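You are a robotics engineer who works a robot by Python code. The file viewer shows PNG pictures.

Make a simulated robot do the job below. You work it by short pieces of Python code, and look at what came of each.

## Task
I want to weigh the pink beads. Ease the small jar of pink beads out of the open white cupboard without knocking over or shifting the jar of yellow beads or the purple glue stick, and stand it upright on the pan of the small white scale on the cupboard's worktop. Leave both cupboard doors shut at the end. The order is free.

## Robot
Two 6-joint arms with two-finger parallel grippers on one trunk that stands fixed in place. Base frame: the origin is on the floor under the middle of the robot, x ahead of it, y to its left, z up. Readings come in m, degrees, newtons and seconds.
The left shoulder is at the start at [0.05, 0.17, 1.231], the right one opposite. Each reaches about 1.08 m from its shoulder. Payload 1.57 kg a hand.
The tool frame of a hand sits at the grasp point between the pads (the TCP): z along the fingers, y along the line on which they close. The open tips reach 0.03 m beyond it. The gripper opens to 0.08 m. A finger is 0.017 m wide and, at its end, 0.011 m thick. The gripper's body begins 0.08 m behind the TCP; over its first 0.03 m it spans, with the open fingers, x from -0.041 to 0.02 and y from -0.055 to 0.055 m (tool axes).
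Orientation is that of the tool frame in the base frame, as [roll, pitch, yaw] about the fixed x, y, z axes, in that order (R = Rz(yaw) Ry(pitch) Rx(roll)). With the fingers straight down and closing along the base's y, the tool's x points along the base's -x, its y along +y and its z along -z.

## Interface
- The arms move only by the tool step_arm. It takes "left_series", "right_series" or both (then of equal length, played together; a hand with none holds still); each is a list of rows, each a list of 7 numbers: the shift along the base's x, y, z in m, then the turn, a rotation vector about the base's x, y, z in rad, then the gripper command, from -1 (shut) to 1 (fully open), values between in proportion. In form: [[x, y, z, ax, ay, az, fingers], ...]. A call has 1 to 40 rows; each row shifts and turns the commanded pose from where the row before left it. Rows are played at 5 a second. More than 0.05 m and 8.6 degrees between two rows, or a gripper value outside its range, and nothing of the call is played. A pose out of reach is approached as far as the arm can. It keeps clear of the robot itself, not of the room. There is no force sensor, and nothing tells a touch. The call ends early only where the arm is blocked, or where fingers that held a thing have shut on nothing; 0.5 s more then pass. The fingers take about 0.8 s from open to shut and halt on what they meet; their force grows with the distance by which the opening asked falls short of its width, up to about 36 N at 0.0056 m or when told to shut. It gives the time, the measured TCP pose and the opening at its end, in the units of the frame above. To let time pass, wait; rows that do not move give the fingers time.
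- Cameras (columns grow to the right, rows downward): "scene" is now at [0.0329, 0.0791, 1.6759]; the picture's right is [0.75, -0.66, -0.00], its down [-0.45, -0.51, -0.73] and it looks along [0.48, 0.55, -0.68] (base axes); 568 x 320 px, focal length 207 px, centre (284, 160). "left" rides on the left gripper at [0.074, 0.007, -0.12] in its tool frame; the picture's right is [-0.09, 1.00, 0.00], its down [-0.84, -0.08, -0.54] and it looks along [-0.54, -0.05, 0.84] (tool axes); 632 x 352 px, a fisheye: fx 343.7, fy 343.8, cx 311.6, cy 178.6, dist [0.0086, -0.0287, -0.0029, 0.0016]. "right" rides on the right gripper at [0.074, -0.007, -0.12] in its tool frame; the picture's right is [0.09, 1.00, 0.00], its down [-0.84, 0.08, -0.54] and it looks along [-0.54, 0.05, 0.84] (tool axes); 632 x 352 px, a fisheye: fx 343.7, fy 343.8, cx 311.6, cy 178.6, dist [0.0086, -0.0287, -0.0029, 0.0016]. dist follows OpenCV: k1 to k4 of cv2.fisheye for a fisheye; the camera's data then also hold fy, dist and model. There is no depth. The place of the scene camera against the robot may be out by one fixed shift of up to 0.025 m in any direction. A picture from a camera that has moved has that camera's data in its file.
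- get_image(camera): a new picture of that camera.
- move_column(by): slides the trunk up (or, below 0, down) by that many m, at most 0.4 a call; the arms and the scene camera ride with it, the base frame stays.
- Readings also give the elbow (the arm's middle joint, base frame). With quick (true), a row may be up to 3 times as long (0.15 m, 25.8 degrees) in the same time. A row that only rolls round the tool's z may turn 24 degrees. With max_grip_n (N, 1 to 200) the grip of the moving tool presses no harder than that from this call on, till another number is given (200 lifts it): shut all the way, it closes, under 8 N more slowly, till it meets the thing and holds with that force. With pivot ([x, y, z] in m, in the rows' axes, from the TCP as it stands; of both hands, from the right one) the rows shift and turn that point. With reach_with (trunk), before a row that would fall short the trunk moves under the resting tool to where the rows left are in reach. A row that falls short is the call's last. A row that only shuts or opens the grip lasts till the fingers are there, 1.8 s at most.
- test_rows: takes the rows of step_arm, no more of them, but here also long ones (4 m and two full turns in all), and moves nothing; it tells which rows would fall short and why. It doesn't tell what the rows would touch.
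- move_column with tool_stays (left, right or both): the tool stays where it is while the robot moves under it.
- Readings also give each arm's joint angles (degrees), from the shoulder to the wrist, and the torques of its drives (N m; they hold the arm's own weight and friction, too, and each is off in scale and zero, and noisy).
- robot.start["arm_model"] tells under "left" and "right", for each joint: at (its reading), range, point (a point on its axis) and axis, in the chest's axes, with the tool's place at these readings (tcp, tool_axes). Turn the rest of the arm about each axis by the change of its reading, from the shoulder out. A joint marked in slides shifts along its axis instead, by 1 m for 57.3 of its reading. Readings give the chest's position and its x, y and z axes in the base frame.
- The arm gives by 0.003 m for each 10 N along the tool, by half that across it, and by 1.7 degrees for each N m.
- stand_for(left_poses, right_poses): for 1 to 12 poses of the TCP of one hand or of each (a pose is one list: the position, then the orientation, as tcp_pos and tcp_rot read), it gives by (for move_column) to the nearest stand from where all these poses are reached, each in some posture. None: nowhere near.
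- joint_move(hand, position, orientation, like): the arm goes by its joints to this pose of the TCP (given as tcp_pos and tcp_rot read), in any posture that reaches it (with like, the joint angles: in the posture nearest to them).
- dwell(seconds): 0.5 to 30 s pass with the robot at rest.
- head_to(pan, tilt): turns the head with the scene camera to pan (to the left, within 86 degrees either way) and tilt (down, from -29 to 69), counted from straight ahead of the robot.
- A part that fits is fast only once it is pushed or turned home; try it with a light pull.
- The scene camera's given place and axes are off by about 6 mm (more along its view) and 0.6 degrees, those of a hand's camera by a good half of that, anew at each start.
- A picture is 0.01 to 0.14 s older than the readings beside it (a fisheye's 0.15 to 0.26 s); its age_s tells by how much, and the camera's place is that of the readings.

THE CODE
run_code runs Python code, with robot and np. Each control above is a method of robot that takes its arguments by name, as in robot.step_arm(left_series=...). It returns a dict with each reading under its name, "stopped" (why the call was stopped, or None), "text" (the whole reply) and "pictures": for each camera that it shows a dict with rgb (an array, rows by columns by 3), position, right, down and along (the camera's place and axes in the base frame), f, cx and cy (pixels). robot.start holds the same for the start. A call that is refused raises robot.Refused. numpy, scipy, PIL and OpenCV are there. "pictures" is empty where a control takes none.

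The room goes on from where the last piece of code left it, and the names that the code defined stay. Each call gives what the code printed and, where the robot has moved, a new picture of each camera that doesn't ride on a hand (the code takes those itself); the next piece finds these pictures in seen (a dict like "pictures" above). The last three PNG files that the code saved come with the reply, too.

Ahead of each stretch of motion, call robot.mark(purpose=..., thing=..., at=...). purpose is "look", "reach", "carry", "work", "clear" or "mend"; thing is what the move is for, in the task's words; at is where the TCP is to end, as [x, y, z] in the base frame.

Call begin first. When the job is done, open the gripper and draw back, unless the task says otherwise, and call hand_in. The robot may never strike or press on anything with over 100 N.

Request:
begin()

```text
The code runs in /workdir/runs/start0.
t: 0.0
left_tcp_pos: [0.7936, 0.1703, 1.0083]
left_tcp_rot: [-180.0, -0.1, 179.9]
left_opening: 0.08
left_joint angles: [0.0, 0.0, 8.6, 10.9, 0.0, -90.0, 0.0]
left_joint torques: [-0.04, -0.02, -0.06, 0.03, -0.01, -0.02, 0.01]
left_elbow: [0.6923, 0.1697, 1.2311]
right_tcp_pos: [0.7929, -0.1694, 1.0087]
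right_tcp_rot: [-180.0, -0.1, 179.9]
right_opening: 0.0797
right_joint angles: [0.0, 0.0, 8.5, 11.1, 0.0, -90.0, 0.0]
right_joint torques: [0.1, 0.01, -0.39, -0.03, -0.01, -0.03, 0.0]
right_elbow: [0.6938, -0.1696, 1.2334]
trunk travel left (down, up): [-0.736, 0.234]
chest position: [0.0029, 0.0005, 1.2291]
chest axes: [[1.0, 0.0, -0.0018], [0.0, 1.0, 0.0], [0.0018, 0.0, 1.0]]
head pan, tilt: [48.5, 42.9]
at 0 s; pictures: scene
```

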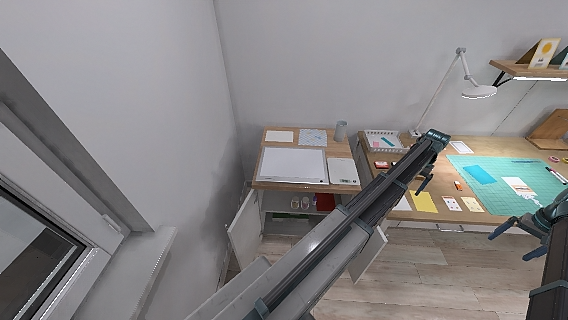

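```python
import json, cv2
from PIL import Image
print(robot.start.keys())
print(json.dumps(robot.start['arm_model'],indent=0,default=str)[:5000])
print([m for m in dir(robot) if not m.startswith('_')])
def sv(p,name,s=2,box=None):
    im=Image.fromarray(p['rgb'])
    if box: im=im.crop(box)
    im.resize((int(im.width*s),int(im.height*s)),Image.BICUBIC).save(name)
P0=robot.start['pictures']['scene']
print({k:v for k,v in P0.items() if k!='rgb'})
sv(P0,'s.png',3)
sv(P0,'s2.png',6,(210,110,410,290))
r=robot.get_image(camera='left'); L0=r['pictures']['left']; sv(L0,'l.png',2)
print({k:v for k,v in L0.items() if k!='rgb'})
```

```text
dict_keys(['stopped', 'text', 't', 'left_tcp_pos', 'left_tcp_rot', 'left_opening', 'left_joint angles', 'left_joint torques', 'left_elbow', 'right_tcp_pos', 'right_tcp_rot', 'right_opening', 'right_joint angles', 'right_joint torques', 'right_elbow', 'trunk travel left (down, up)', 'chest position', 'chest axes', 'head pan, tilt', 'pictures', 'arm_model'])
{
"left": {
"at": [
0.0,
0.0,
8.65,
10.93,
0.0,
-89.96,
0.0
],
"range": [
[
-107.0,
107.0
],
[
0.0,
0.0
],
[
0.0,
14.0
],
[
0.0,
14.0
],
[
-164.0,
164.0
],
[
-115.0,
115.0
],
[
-172.0,
172.0
]
],
"point": [
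[
0.048,
0.17,
-0.1092
],
[
0.0478,
0.17,
0.0008
],
[
0.4787,
0.17,
0.0016
],
[
0.6894,
0.17,
0.0019
],
[
0.6894,
0.17,
0.0019
],
[
0.7894,
0.17,
0.0021
],
[
0.7896,
0.17,
-0.0629
]
],
"axis": [
[
-0.0018,
0.0,
1.0
],
[
0.0,
0.0,
0.0
],
[
1.0,
0.0,
0.0018
],
[
1.0,
0.0,
0.0018
],
[
-1.0,
0.0,
-0.0018
],
[
0.0,
-1.0,
-0.0001
],
[
-0.0025,
-0.0001,
1.0
]
],
"slides": [
false,
false,
true,
true,
false,
false,
false
],
"tcp": [
0.79,
0.17,
-0.2179
],
"tool_axes": [
[
-1.0,
0.0,
-0.0025
],
[
0.0,
1.0,
0.0001
],
[
0.0025,
0.0001,
-1.0
]
]
},
"right": {
"at": [
0.0,
0.01,
8.47,
11.11,
0.0,
-89.96,
0.0
],
"range": [
[
-107.0,
107.0
],
[
0.0,
0.0
],
[
0.0,
14.0
],
[
0.0,
14.0
],
[
-164.0,
164.0
],
[
-115.0,
115.0
],
[
-172.0,
172.0
]
],
"point": [
[
0.048,
-0.17,
-0.1092
],
[
0.0478,
-0.17,
0.0008
],
[
0.4756,
-0.17,
0.0016
],
[
0.6895,
-0.17,
0.0019
],
[
0.6895,
-0.17,
0.0019
],
[
0.7895,
-0.17,
0.0021
],
[
0.7896,
-0.17,
-0.0629
]
],
"axis": [
[
0.0018,
0.0,
-1.0
],
[
0.0,
0.0,
0.0
],
[
1.0,
0.0,
0.0018
],
[
1.0,
0.0,
0.0018
],
[
1.0,
0.0,
0.0018
],
[
0.0,
-1.0,
0.0
],
[
0.0025,
0.0,
-1.0
]
],
"slides": [
false,
false,
true,
true,
false,
false,
false
],
"tcp": [
0.79,
-0.17,
-0.2179
],
"tool_axes": [
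[
-1.0,
0.0,
-0.0025
],
[
0.0,
1.0,
0.0
],
[
0.0025,
0.0,
-1.0
]
]
}
}
['Refused', 'start']
{'position': array([0.0329, 0.0791, 1.6759]), 'right': array([ 0.7489, -0.6627, -0.0013]), 'down': array([-0.4526, -0.5101, -0.7314]), 'along': array([ 0.484 ,  0.5484, -0.6819]), 'f': 206.7, 'cx': 284.0, 'cy': 160.0, 'age_s': 0.023}
{'position': array([0.7194, 0.1766, 1.1293]), 'right': array([9.140e-02, 9.959e-01, 9.000e-04]), 'down': array([ 0.8373, -0.0773,  0.5412]), 'along': array([ 0.539 , -0.0487, -0.8408]), 'f': 343.7, 'cx': 311.6, 'cy': 178.6, 'fy': 343.8, 'dist': array([ 0.0086, -0.0287, -0.0029,  0.0016]), 'model': 'fisheye', 'age_s': 0.202}
at 0 s; pictures: s.png, s2.png, l.png
```

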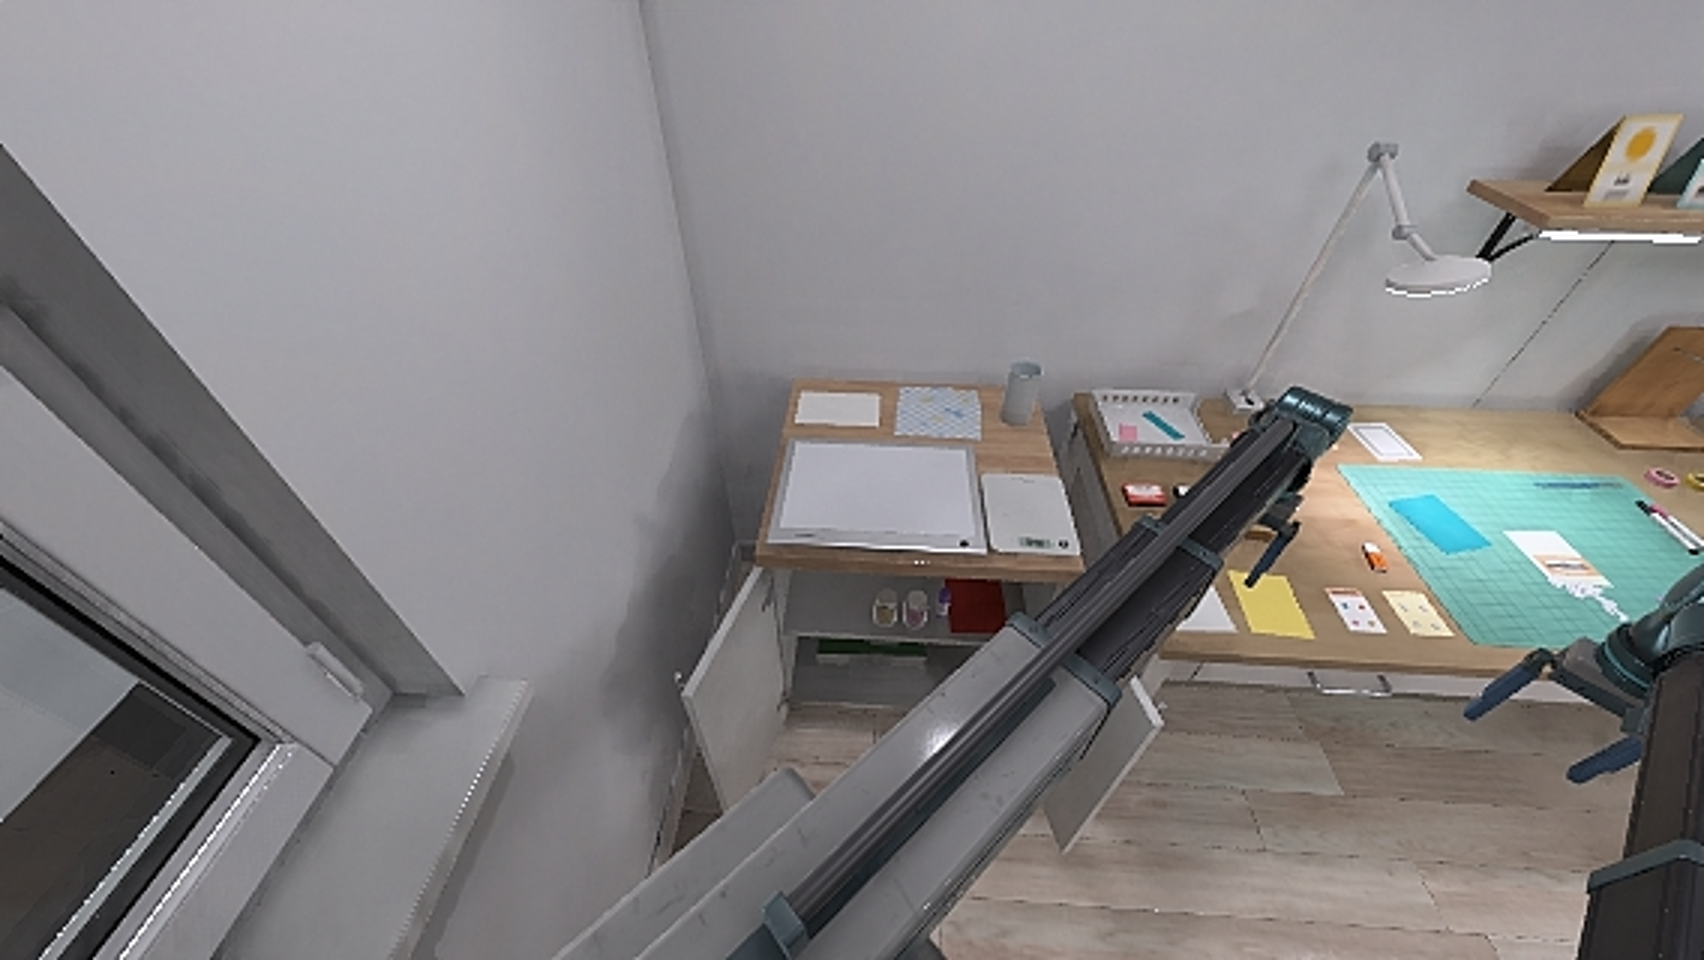

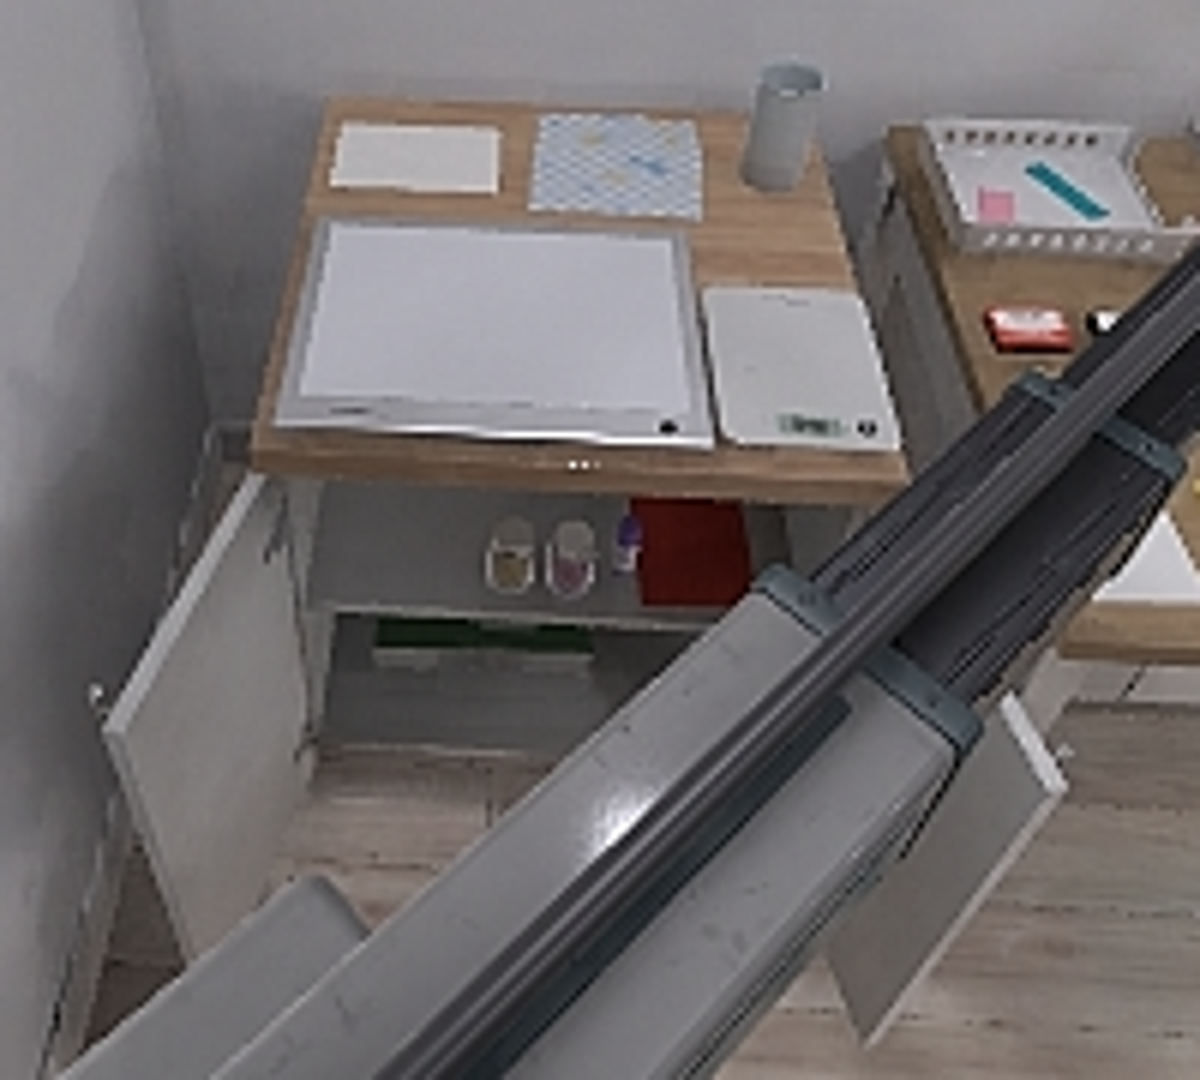

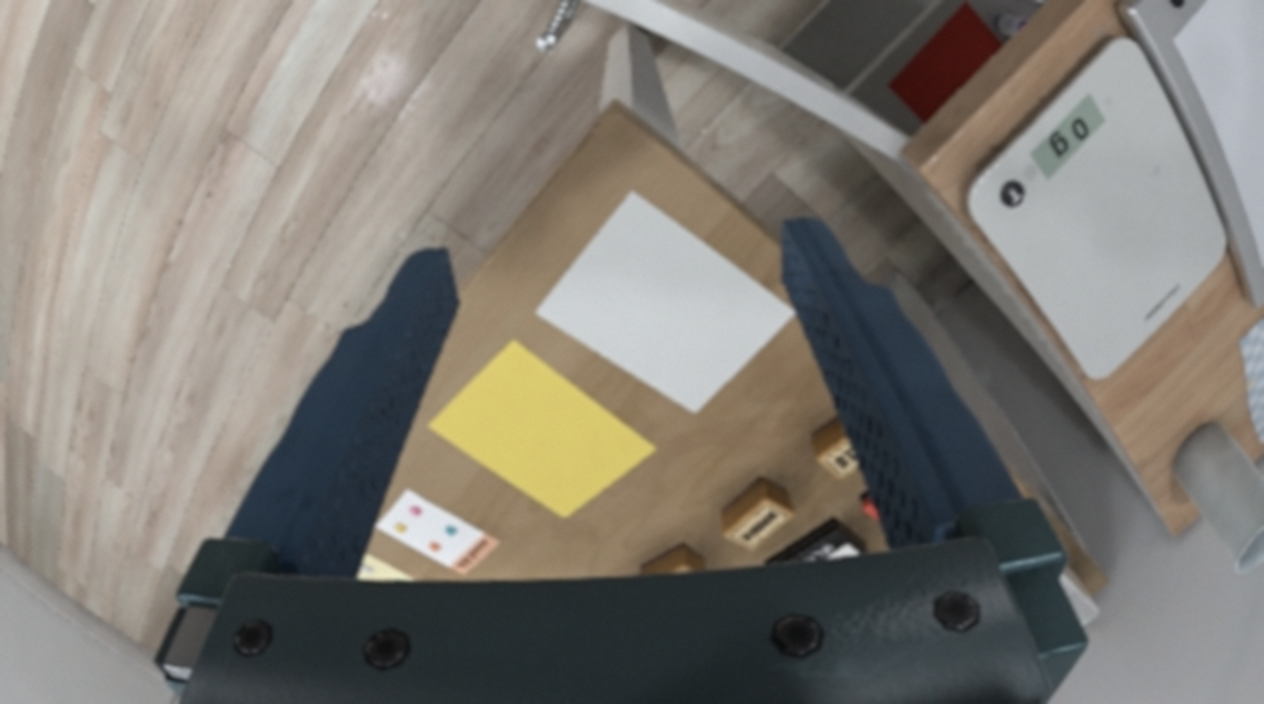

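```python
from scipy.spatial.transform import Rotation as Rot
np.set_printoptions(precision=4,suppress=True)
def ray(p,u,v):
    if p.get('model')=='fisheye':
        K=np.array([[p['f'],0,p['cx']],[0,p['fy'],p['cy']],[0,0,1.]])
        x,y=cv2.fisheye.undistortPoints(np.array([[[u,v]]],float),K,np.array(p['dist'],float))[0,0]
    else:
        x=(u-p['cx'])/p['f']; y=(v-p['cy'])/p['f']
    d=x*np.array(p['right'])+y*np.array(p['down'])+np.array(p['along'])
    return np.array(p['position'],float),d/np.linalg.norm(d)
def proj(p,X):
    X=np.atleast_2d(np.array(X,float))-p['position']
    c=np.stack([X@p['right'],X@p['down'],X@p['along']],1)
    if p.get('model')=='fisheye':
        r=np.hypot(c[:,0],c[:,1]); th=np.arctan2(r,c[:,2]); k=p['dist']
        td=th*(1+k[0]*th**2+k[1]*th**4+k[2]*th**6+k[3]*th**8)
        return np.stack([p['cx']+p['f']*td*c[:,0]/r,p['cy']+p['fy']*td*c[:,1]/r],1)
    return np.stack([p['cx']+p['f']*c[:,0]/c[:,2],p['cy']+p['f']*c[:,1]/c[:,2]],1)
def tri(*obs):
    A=np.zeros((3,3));b=np.zeros(3);rs=[ray(*o) for o in obs]
    for o,d in rs:
        M=np.eye(3)-np.outer(d,d);A+=M;b+=M@o
    X=np.linalg.solve(A,b)
    return X,[round(float(np.linalg.norm(np.cross(X-o,d))),4) for o,d in rs]
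def onz(p,u,v,z):
    o,d=ray(p,u,v); return o+d*(z-o[2])/d[2]
def S(x,y): return (P0,210+x/6-.5,110+y/6-.5)
def Lx(x,y): return (L0,x/2-.5,y/2-.5)
print('worktop FR',tri(S(908,482),Lx(918,163)))
print('button',tri(S(867,428),Lx(1012,194)))
print('scale BR',tri(S(860,293),Lx(1095,380)))
print('worktop BR',tri(S(812,118),Lx(1177,535)))
print('desk FL',tri(S(1062,640),Lx(617,103)))
print('redbook FL',tri(S(641,604),Lx(968,3)))
r=robot.get_image(camera='right'); R0=r['pictures']['right']; sv(R0,'r.png',2)
sv(L0,'l2.png',4,(330,0,632,300))
```

```text
worktop FR (array([0.8364, 0.3398, 0.7653]), [0.0033, 0.0033])
button (array([0.8524, 0.4   , 0.7774]), [0.0032, 0.0032])
scale BR (array([1.0087, 0.5176, 0.7718]), [0.0068, 0.0068])
worktop BR (array([1.2691, 0.7691, 0.7512]), [0.0055, 0.0055])
desk FL (array([0.7944, 0.1649, 0.7591]), [0.0014, 0.0014])
redbook FL (array([0.7601, 0.5531, 0.4022]), [0.0015, 0.0015])
at 0 s; pictures: r.png, l2.png
```

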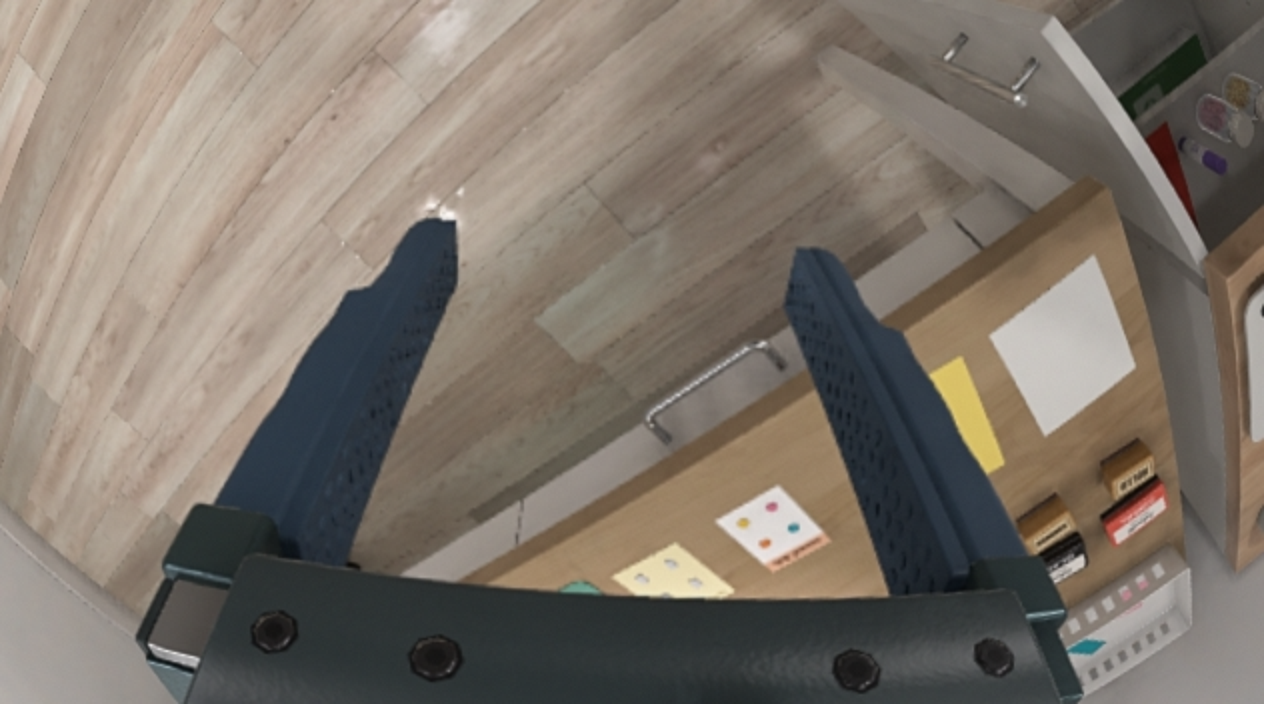

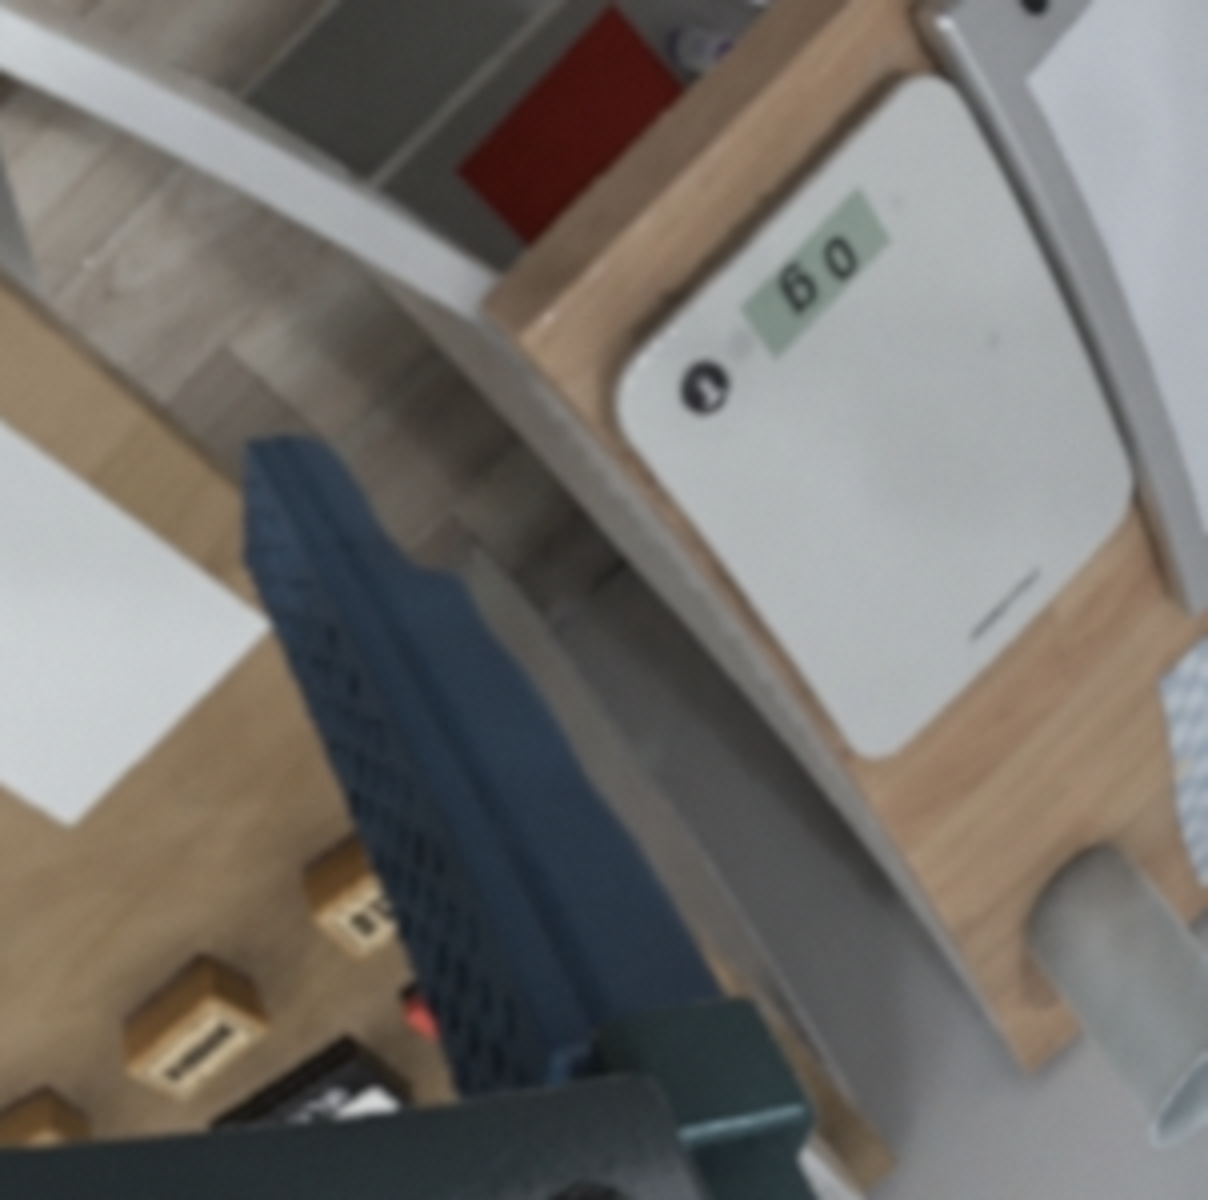

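```python
sv(R0,'r2.png',6,(440,0,632,160))
def Rx(x,y): return (R0,x/2-.5,y/2-.5)
print('pink beads',tri(S(571,575),Rx(1213,112)))
print('pink lid',tri(S(572,535),Rx(1242,130)))
print('yellow beads',tri(S(511,572),Rx(1238,93)))
print('glue top',tri(S(629,519),Rx(1223,167)))
print('glue bot',tri(S(625,568),Rx(1184,145)))
print('rdoor top outer corner',tri(S(1064,788),Rx(1048,22)))
print('handle top',tri(S(1065,750),Rx(1021,99),Lx(546,42)))
print('worktop FR',tri(S(908,482),Lx(918,163),Rx(1225,275)))
print('desk FL',tri(S(1062,640),Lx(617,103),Rx(1110,190)))
for n,q in dict(FL=(250,450),FR=(908,482),BL=(328,98),BR=(812,118)).items(): print(n,onz(*S(*q),0.762))
for n,q in dict(LdoorTop=(110,735),LdoorHinge=(258,478),Rdoor=(1062,790),Rd2=(1008,697)).items(): print(n,onz(*S(*q),0.728))
print('Lhandle',onz(*S(96,690),0.68))
for n,q in dict(a=(705,290),b=(860,293),c=(897,448),d=(724,443)).items(): print('scale',n,onz(*S(*q),0.777))
for n,q in dict(a=(335,607),b=(740,624)).items(): print('shelf',n,onz(*S(*q),0.40))
for n,q in dict(a=(245,462),b=(95,1040)).items(): print('floor',n,onz(*S(*q),0.0))
```

```text
pink beads (array([0.7116, 0.6258, 0.4245]), [0.0043, 0.0043])
pink lid (array([0.7173, 0.636 , 0.4842]), [0.0067, 0.0067])
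yellow beads (array([0.6646, 0.68  , 0.4196]), [0.0029, 0.0029])
glue top (array([0.7775, 0.6028, 0.4941]), [0.0072, 0.0072])
glue bot (array([0.7757, 0.5957, 0.41  ]), [0.0043, 0.0043])
rdoor top outer corner (array([0.7022, 0.0976, 0.7211]), [0.0007, 0.0007])
handle top (array([0.7648, 0.1186, 0.6756]), [0.0036, 0.0014, 0.0037])
worktop FR (array([0.8417, 0.3429, 0.7519]), [0.0071, 0.0021, 0.0053])
desk FL (array([0.7981, 0.1646, 0.7522]), [0.0019, 0.0029, 0.0015])
FL [0.4033 0.7846 0.762 ]
FR [0.8414 0.3441 0.762 ]
BL [0.8263 1.2137 0.762 ]
BR [1.2637 0.7638 0.762 ]
LdoorTop [0.1573 0.6367 0.728 ]
LdoorHinge [0.4025 0.7764 0.728 ]
Rdoor [0.6953 0.0981 0.728 ]
Rd2 [0.7364 0.1688 0.728 ]
Lhandle [0.1761 0.7105 0.68  ]
scale a [0.8919 0.6333 0.777 ]
scale b [1.0123 0.5201 0.777 ]
scale c [0.8556 0.3698 0.777 ]
scale d [0.7384 0.482  0.777 ]
shelf a [0.4855 0.7951 0.4   ]
shelf b [0.829  0.4595 0.4   ]
floor a [0.6899 1.3562 0.    ]
floor b [0.0366 0.7298 0.    ]
at 0 s; pictures: r2.png
```

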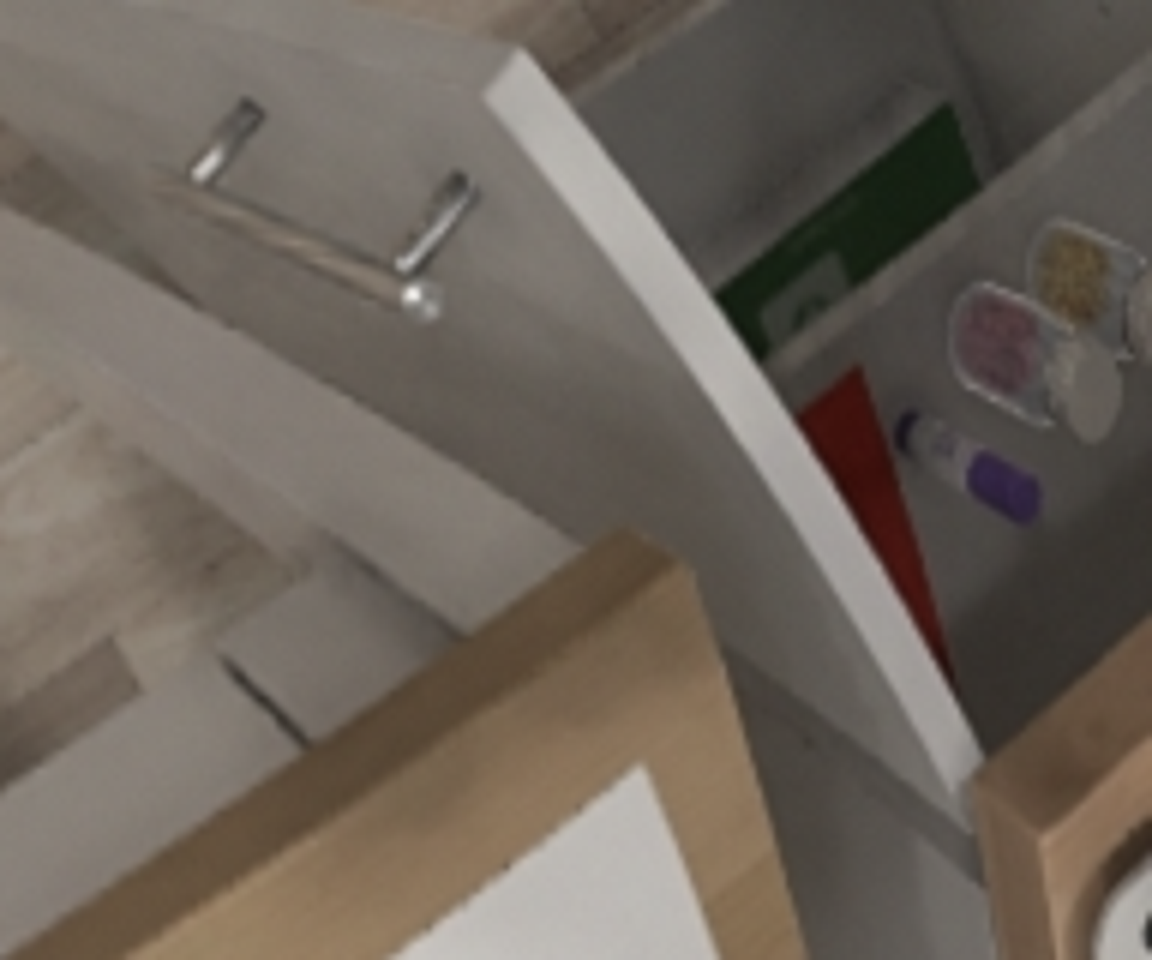

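```python
U=np.array([1,1,0])/2**.5; W=np.array([-1,1,0])/2**.5; Z=np.array([0,0,1.])
def B(u,w,z): return u*U+w*W+z*Z
def C(X): X=np.array(X); return np.array([X@U,X@W,X@Z])
AM=robot.start['arm_model']
def fk(side,q,chest,full=False):
    m=AM[side]; R=np.eye(3); t=np.zeros(3); pts=[]
    for i in range(7):
        a=np.array(m['axis'][i]); p=np.array(m['point'][i]); dq=np.radians(q[i]-m['at'][i])
        if np.linalg.norm(a)>0:
            a=a/np.linalg.norm(a)
            if m['slides'][i]: t=t+R@(a*dq)
            else:
                Ri=Rot.from_rotvec(a*dq).as_matrix(); t=t+R@(p-Ri@p); R=R@Ri
        pts.append(R@p+t)
    CA=np.array(robot.start['chest axes']).T
    P=CA@(R@np.array(m['tcp'])+t)+chest; Rt=CA@R@np.array(m['tool_axes']).T
    if full: return P,Rt,[CA@p+chest for p in pts]
    return P,Rt
ch0=np.array(robot.start['chest position'])
print(fk('left',robot.start['left_joint angles'],ch0))
def ori(yaw,down,camtop=False,roll=0):
    y=np.radians(yaw);d=np.radians(down)
    z=np.array([np.cos(y)*np.cos(d),np.sin(y)*np.cos(d),-np.sin(d)])
    yy=np.array([-np.sin(y),np.cos(y),0]); 
    if camtop: yy=-yy
    R=np.stack([np.cross(yy,z),yy,z],1)
    return R@Rot.from_euler('z',roll,degrees=True).as_matrix()
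def rpy(R): return Rot.from_matrix(R).as_euler('xyz',degrees=True)
def Rm(e): return Rot.from_euler('xyz',e,degrees=True).as_matrix()
from scipy.optimize import least_squares
def ik(side,P,R,x0):
    def f(x):
        p,r=fk(side,[x[0],0,x[1]/2,x[1]/2,x[2],x[3],x[4]],np.array([ch0[0],ch0[1],x[5]]))
        return np.r_[p-P,0.2*Rot.from_matrix(r@R.T).as_rotvec()]
    s=least_squares(f,x0,x_scale=[57,57,57,57,57,1]); return s.x,s.cost
for ct in (False,True):
  for pos in [(0.76,-0.06,0.46),(0.95,-0.06,0.46),(0.98,-0.264,0.835)]:
    print(ct,pos,ik('left',B(*pos),ori(45,25,ct),[30,5,0,-30,150 if ct else 0,.6]))
for z in (0.8,0.9,1.0): print('sill',C(onz(P0,530/3,680/3,z)),C(onz(P0,482/3,676/3,z)))
print(robot.test_rows(left_series=[[0,0,-0.1,0,0,0,1]])['text'])
print(robot.test_rows(left_series=[[0,0,-0.03,0,0,0,1]])['text'])
print(robot.stand_for(left_poses=[list(B(0.95,-0.06,0.46))+list(rpy(ori(45,25)))])['text'])
```

```text
(array([0.791 , 0.1705, 1.0098]), array([[-1.    ,  0.    ,  0.    ],
       [-0.    ,  1.    ,  0.0001],
       [-0.    ,  0.0001, -1.    ]]))
False (0.76, -0.06, 0.46) (array([ 25.3084,   1.686 , -35.8465, -31.4269,  40.2591,   0.5523]), np.float64(9.86351167628911e-21))
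False (0.95, -0.06, 0.46) (array([ 31.3169,  12.128 , -26.8923, -28.287 ,  29.9453,   0.5523]), np.float64(1.427142692978436e-21))
False (0.98, -0.264, 0.835) (array([ 15.8141,  18.0537, -46.2756, -37.6981,  52.888 ,   0.9273]), np.float64(8.410915221359602e-21))
True (0.76, -0.06, 0.46) (array([ 25.3049,   1.6872, -35.851 , -31.429 , 220.2644,   0.5523]), np.float64(5.111852150299413e-29))
True (0.95, -0.06, 0.46) (array([ 31.3144,  12.129 , -26.8966, -28.2881, 209.9501,   0.5523]), np.float64(8.177044520694158e-29))
True (0.98, -0.264, 0.835) (array([ 15.8124,  18.0551, -46.2771, -37.6993, 232.8899,   0.9273]), np.float64(8.853260066826138e-21))
sill [0.5365 0.5586 0.8   ] [0.5386 0.6359 0.8   ]
sill [0.4843 0.4986 0.9   ] [0.4861 0.567  0.9   ]
sill [0.4321 0.4385 1.    ] [0.4337 0.4981 1.    ]
left hand would fall short: row 1 (row 1: the arm can't take that pose from this posture; short by 0.1 m and 0.0 degrees; the last pose is in reach with the trunk moved by -0.1 m; with reach_with the robot looks for a place from which the rows are in reach)
left hand would fall short: row 1 (row 1: the arm can't take that pose from this posture; short by 0.03 m and 0.0 degrees; no clear posture reaches the last pose from here; with reach_with the robot looks for a place from which the rows are in reach)
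by: None
at 0 s; pictures: scene
```

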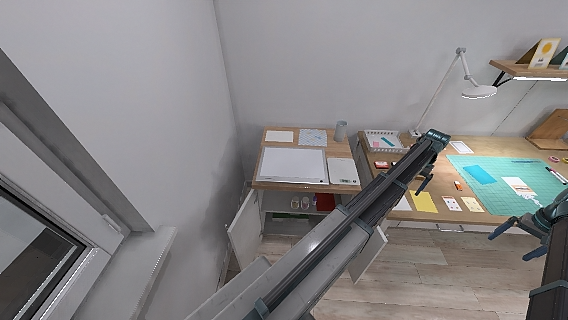

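```python
ST=dict(robot.start)
def upd(r,show=True):
    for k,v in r.items():
        if k not in('pictures','text'): ST[k]=v
    if show:
        print('stopped:',r.get('stopped'),'t',ST['t'],'chest',ST['chest position'])
        for s in('left','right'): print(' ',s,'uwz',C(ST[s+'_tcp_pos']),'rot',ST[s+'_tcp_rot'],'open',ST[s+'_opening'],'q',ST[s+'_joint angles'],'tq',ST[s+'_joint torques'])
    return r
def xq(x): return [x[0],0,x[1]/2,x[1]/2,x[2],x[3],x[4]]
def curx(side):
    q=ST[side+'_joint angles']; return np.array([q[0],q[2]+q[3],q[4],q[5],q[6],ST['chest position'][2]])
def fkx(side,x,full=False): return fk(side,xq(x),np.array([ch0[0],ch0[1],x[5]]),full)
def ease(n):
    t=np.linspace(0,1,n+1); return 0.35*t+0.65*(3*t**2-2*t**3)
def rows_from(poses,g):
    g=np.broadcast_to(g,(len(poses)-1,))
    return [[float(v) for v in np.r_[b[0]-a[0],Rot.from_matrix(b[1]@a[1].T).as_rotvec(),gi]] for a,b,gi in zip(poses[:-1],poses[1:],g)]
def mx(rows):
    a=np.array(rows); return np.linalg.norm(a[:,:3],axis=1).max(),np.degrees(np.linalg.norm(a[:,3:6],axis=1).max())
x1,c=ik('left',B(0.765,-0.058,0.46),ori(45,25),[30,5,0,-30,0,.6]); print(x1)
x0=curx('left'); x1[5]=x0[5]
rows=rows_from([fkx('left',x0+(x1-x0)*s) for s in ease(15)],1.0); print(mx(rows))
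print(robot.test_rows(left_series=rows)['text'])
```

```text
[ 25.78     1.9179 -35.215  -31.1528  39.52     0.5523]
(np.float64(0.038953525066529354), np.float64(7.191764191802413))
every row is in reach
at 0 s; pictures: scene
```

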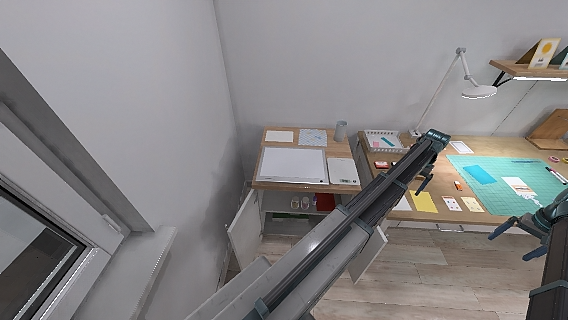

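```python
robot.mark(purpose='reach',thing='small jar of pink beads',at=[float(v) for v in B(0.765,-0.058,0.86)])
r=upd(robot.step_arm(left_series=rows))
def img(c): return robot.get_image(camera=c)['pictures'][c]
L1=img('left'); P1=img('scene')
if r['stopped'] is None and abs(C(ST['left_tcp_pos'])[0]-0.765)<0.01:
    r=upd(robot.move_column(by=-0.28))
    L2=img('left'); P2=img('scene'); R2=img('right')
    sv(L2,'l.png',2); sv(R2,'r.png',2); sv(P2,'s.png',3)
```

```text
stopped: None t 4.3 chest [0.0018, -0.0001, 1.2292]
  left uwz [ 0.7648 -0.0608  1.1374] rot [179.9, 64.9, -135.2] open 0.08 q [25.7, 0.0, 0.1, 1.8, -35.2, -31.1, 39.5] tq [0.45, 0.0, 0.6, 0.32, -0.32, 0.76, 0.0]
  right uwz [ 0.4407 -0.68    1.0091] rot [-180.0, -0.1, 179.9] open 0.0797 q [0.0, 0.0, 8.5, 11.1, 0.0, -90.0, 0.0] tq [0.13, 0.01, 0.03, 0.17, -0.01, -0.04, 0.0]
stopped: None t 8.0 chest [0.0019, 0.001, 0.9494]
  left uwz [ 0.7662 -0.0586  0.8568] rot [179.9, 65.0, -135.2] open 0.08 q [25.8, 0.0, 0.1, 1.8, -35.3, -31.0, 39.5] tq [-0.48, -0.01, 0.11, 0.14, -0.35, 0.58, 0.05]
  right uwz [ 0.4417 -0.6811  0.7288] rot [-180.0, -0.1, 179.9] open 0.0797 q [0.0, 0.0, 8.5, 11.1, 0.0, -90.0, 0.0] tq [-0.16, 0.0, 0.02, 0.33, 0.0, -0.03, 0.0]
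at 8 s; pictures: scene, l.png, r.png, s.png
```

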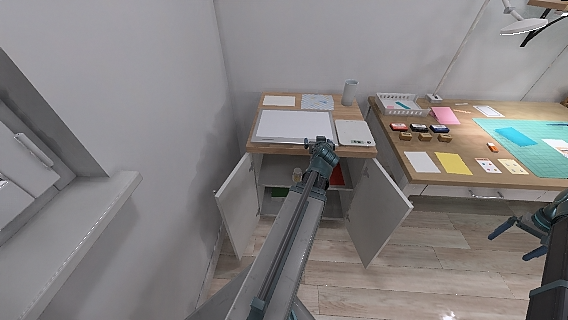

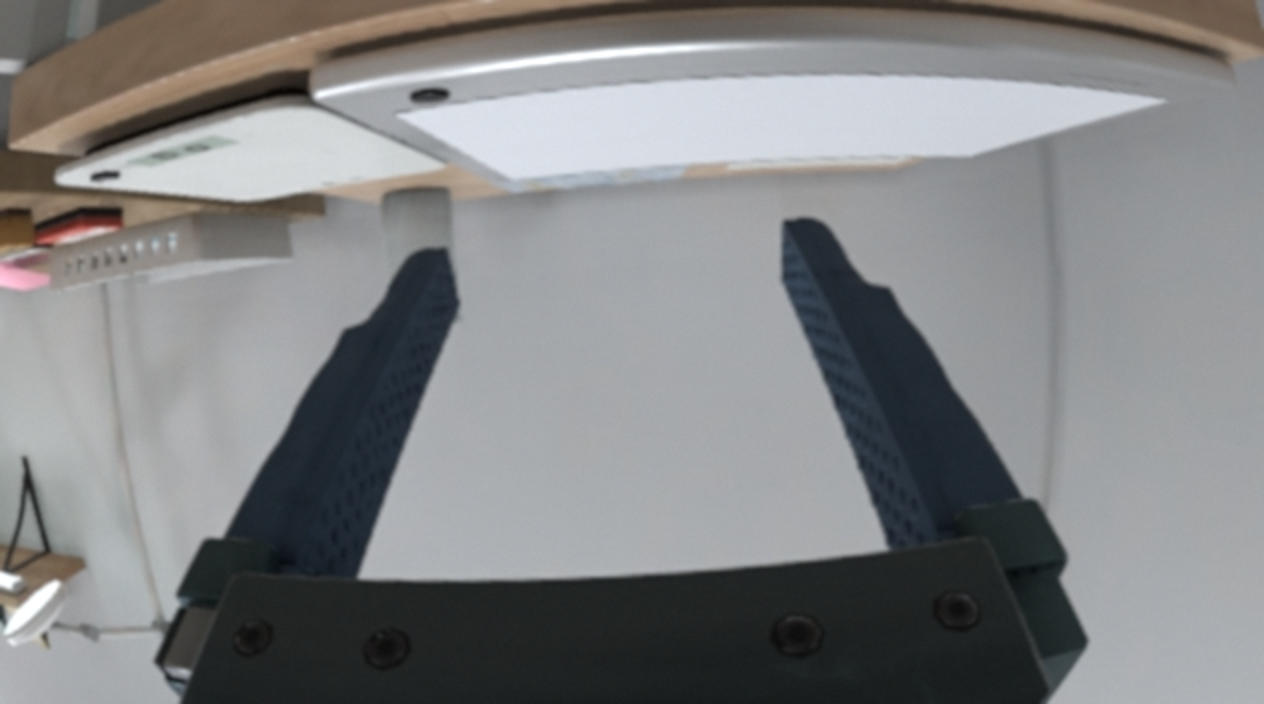

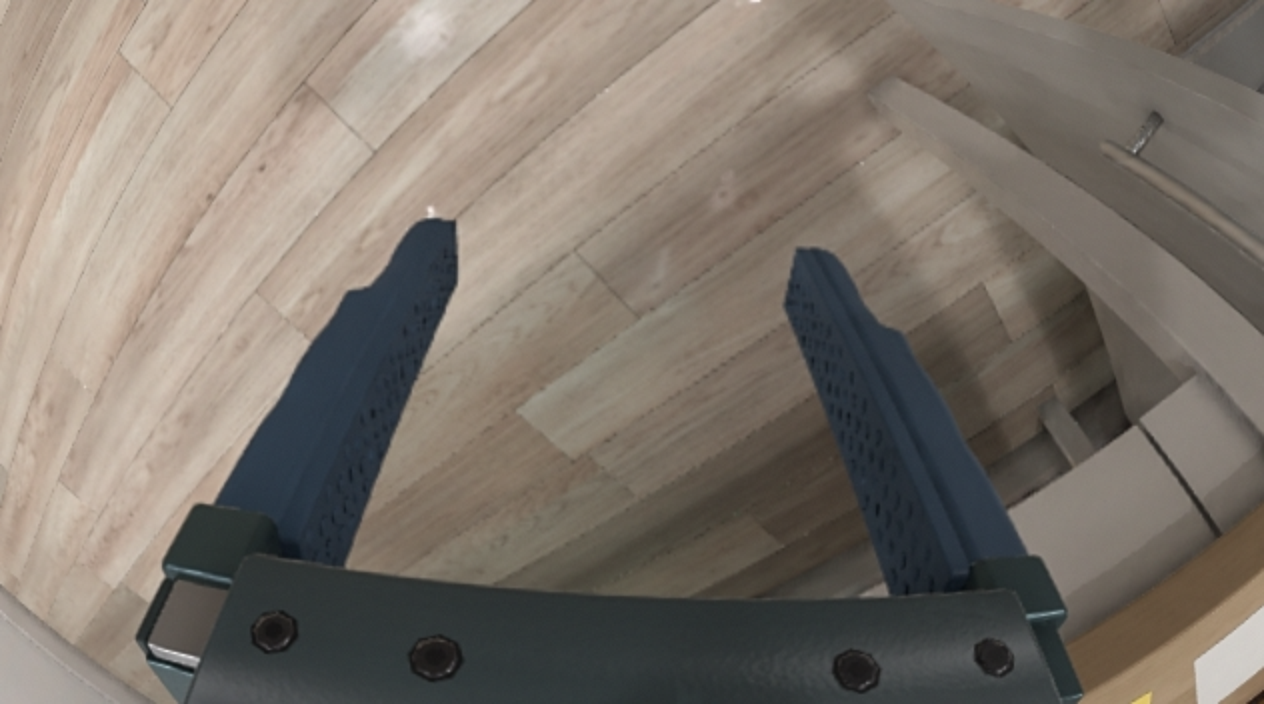

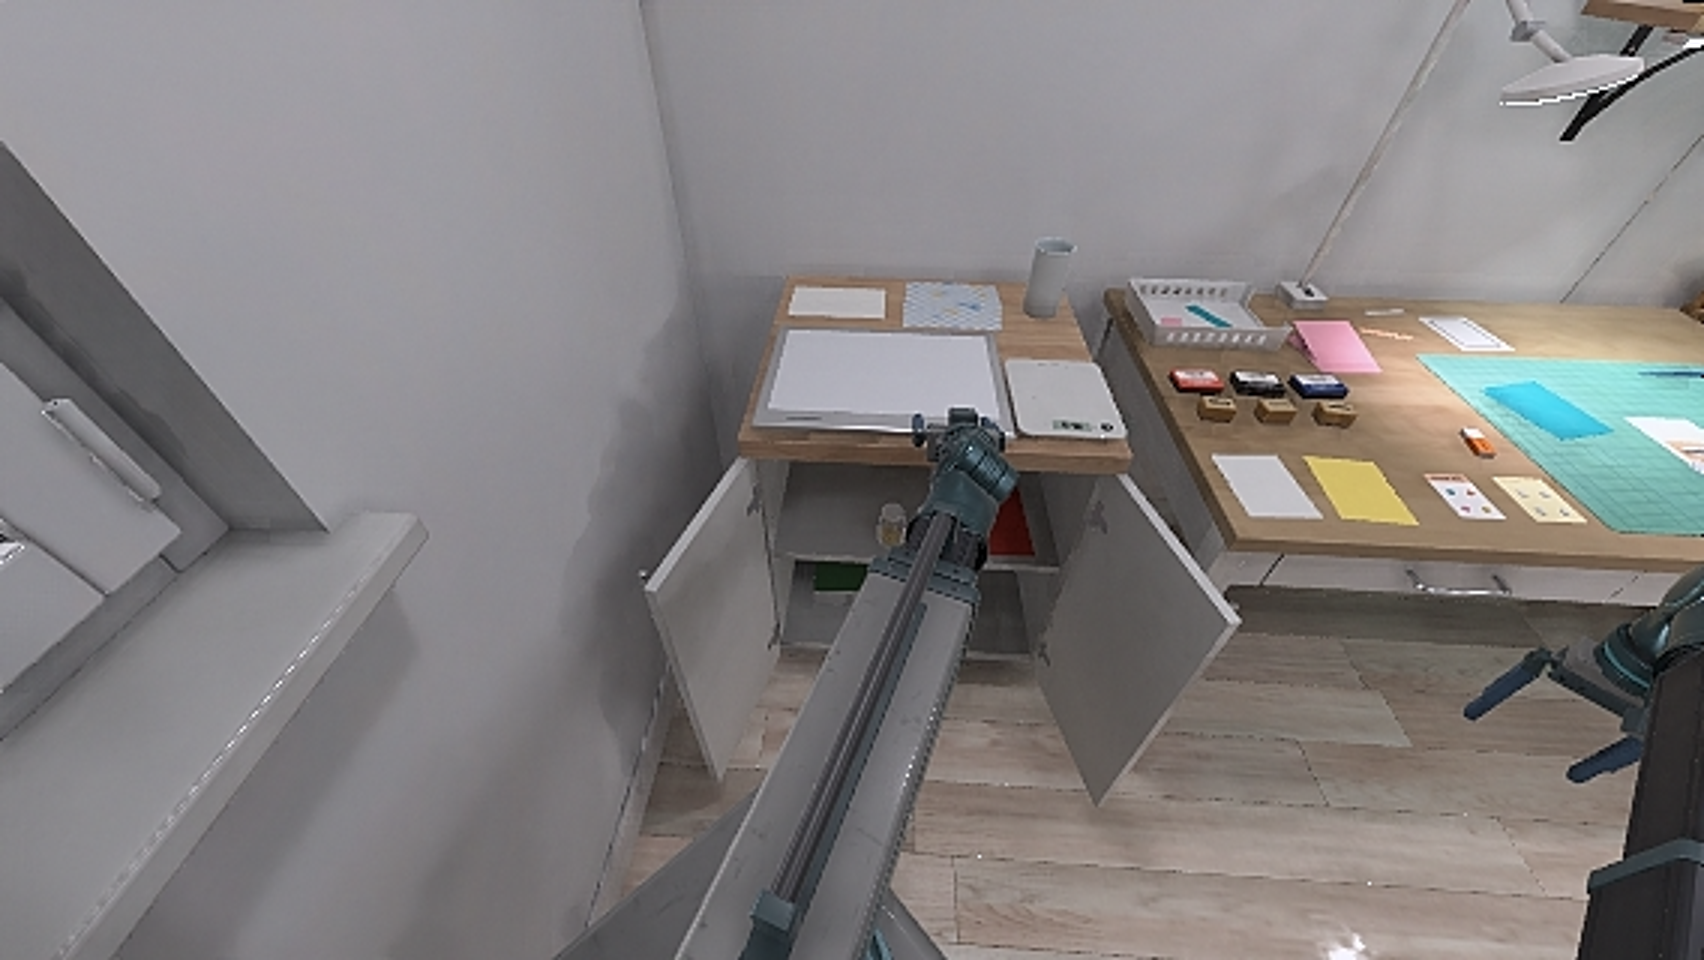

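```python
def o2(p,x,y): return (p,x/2-.5,y/2-.5)
def o3(p,x,y): return (p,x/3-.5,y/3-.5)
def T(n,*o):
    X,e=tri(*o); print(n,C(X),e); return C(X)
T('button',Lx(1012,194),o2(L2,105,177))
T('button3',Lx(1012,194),o2(L2,105,177),o3(P2,1106,427),S(867,428))
T('lightpad btn',Lx(1178,2),o2(L2,429,95))
T('lightpad btn',S(668,427),o2(L2,429,95))
T('worktop FR top',Lx(922,170),o2(L2,12,146))
T('worktop FR bot',Lx(901,154),o2(L2,12,80))
T('worktop FL top',o3(P2,739,434),o2(L2,1266,55))
T('sill',o3(P0,530,680),o3(P2,417,514))
T('sill wall',o3(P0,466,695),o3(P2,329,532))
T('Ldoor',S(110,735),o3(P2,650,589))
T('Rdoor',S(1062,790),o3(P2,1236,624),Rx(1047,24))
T('Lhandle',S(96,690),o3(P2,643,573))
for n,q in dict(a=(645,587),b=(655,591),c=(737,458),d=(750,460),e=(1241,622),f=(1231,627),g=(1126,475),h=(1114,475)).items(): print(n,C(onz(*o3(P2,*q),0.725)))
sv(P2,'s.png',6,(200,100,430,280))
```

```text
button [ 0.8897 -0.3194  0.7645] [0.0011, 0.0011]
button3 [ 0.893  -0.3222  0.7694] [0.0054, 0.0063, 0.0078, 0.003]
lightpad btn [ 0.8795 -0.1314  0.7681] [0.0022, 0.0022]
lightpad btn [ 0.8909 -0.1342  0.7635] [0.0023, 0.0023]
worktop FR top [ 0.8449 -0.3523  0.7433] [0.0007, 0.0007]
worktop FR bot [ 0.843  -0.3533  0.7086] [0.0019, 0.0019]
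worktop FL top [0.8644 0.2744 0.7485] [0.0078, 0.0078]
sill [0.4303 0.4366 1.0072] [0.0003, 0.0003]
sill wall [0.4107 0.5067 1.0007] [0.0004, 0.0004]
Ldoor [0.5549 0.3313 0.7437] [0.003, 0.003]
Rdoor [ 0.5663 -0.4278  0.7181] [0.0007, 0.0008, 0.0006]
Lhandle [0.6221 0.3729 0.6903] [0.0016, 0.0016]
a [0.5729 0.3448 0.725 ]
b [0.5672 0.3295 0.725 ]
c [0.8423 0.274  0.725 ]
d [0.8386 0.2516 0.725 ]
e [ 0.5644 -0.4313  0.725 ]
f [ 0.556  -0.4157  0.725 ]
g [ 0.8386 -0.3572  0.725 ]
h [ 0.8374 -0.338   0.725 ]
at 8 s; pictures: s.png
```

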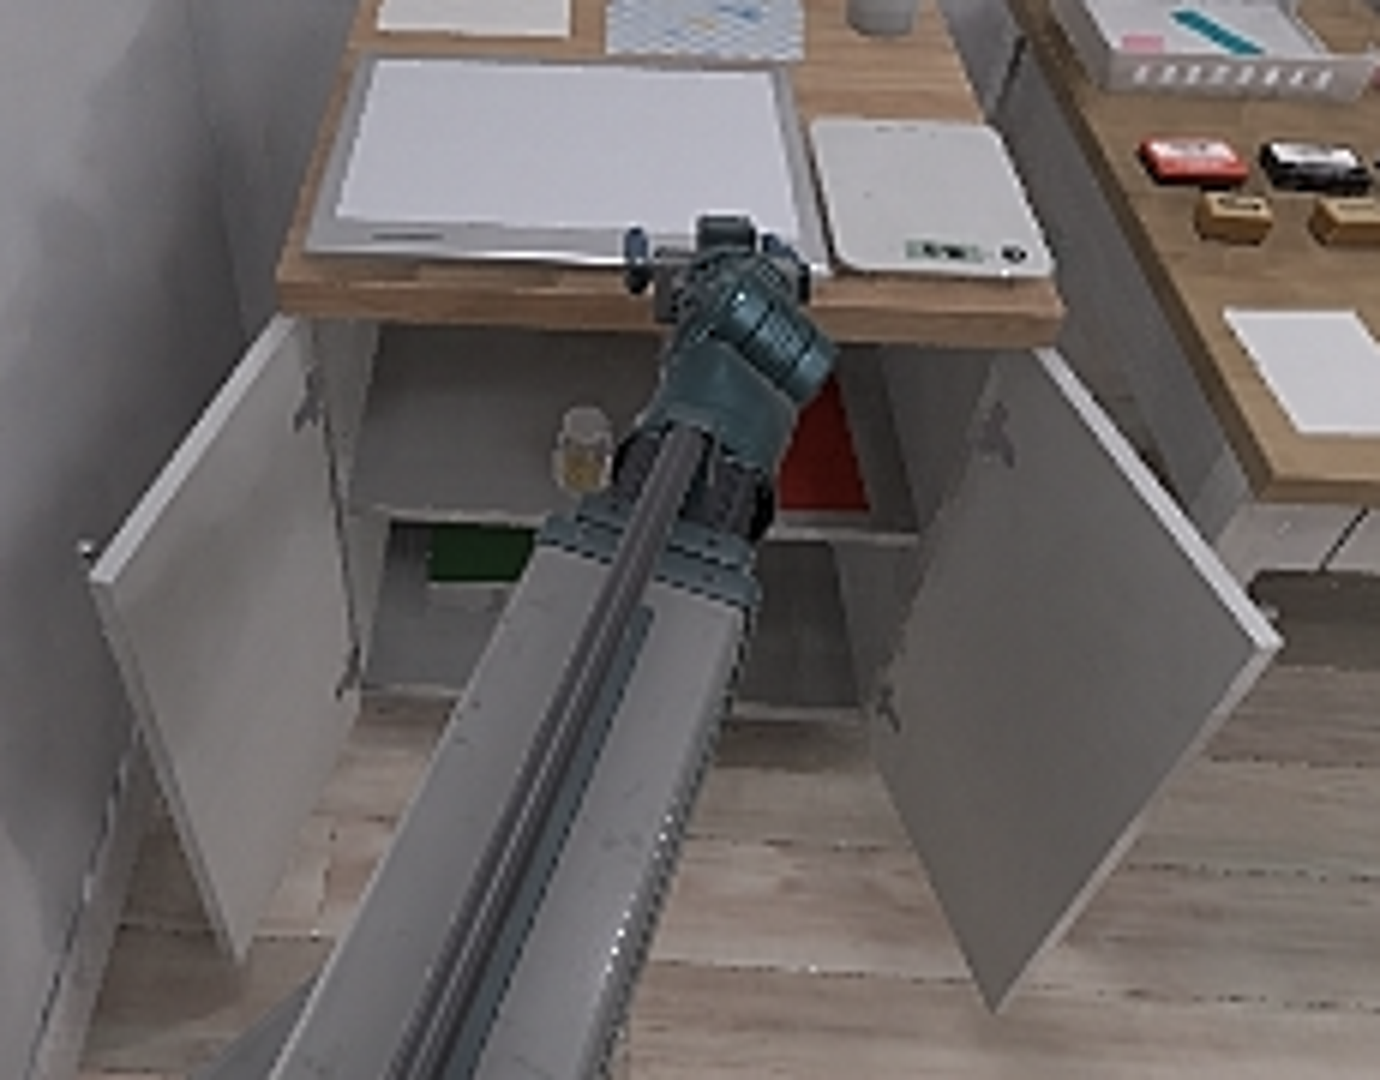

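```python
robot.mark(purpose='reach',thing='small jar of pink beads',at=[float(v) for v in B(0.765,-0.058,0.482)])
r=upd(robot.move_column(by=-0.375))
L3=img('left'); P3=img('scene'); R3=img('right')
sv(L3,'l.png',2); sv(P3,'s.png',5,(170,40,450,260)); sv(L3,'l2.png',6,(220,30,440,180))
```

```text
stopped: None t 12.7 chest [0.0008, 0.0019, 0.5768]
  left uwz [ 0.7659 -0.0598  0.4824] rot [179.9, 64.9, -135.2] open 0.08 q [25.7, 0.0, 0.1, 1.8, -35.3, -31.0, 39.5] tq [0.26, -0.01, -0.2, -0.11, -0.22, 0.64, -0.02]
  right uwz [ 0.4408 -0.6812  0.3546] rot [-180.0, -0.1, 179.9] open 0.0797 q [0.0, 0.0, 8.5, 11.1, 0.0, -90.0, 0.0] tq [0.54, 0.0, -0.45, 0.23, -0.04, -0.05, -0.04]
at 13 s; pictures: scene, l.png, s.png, l2.png
```

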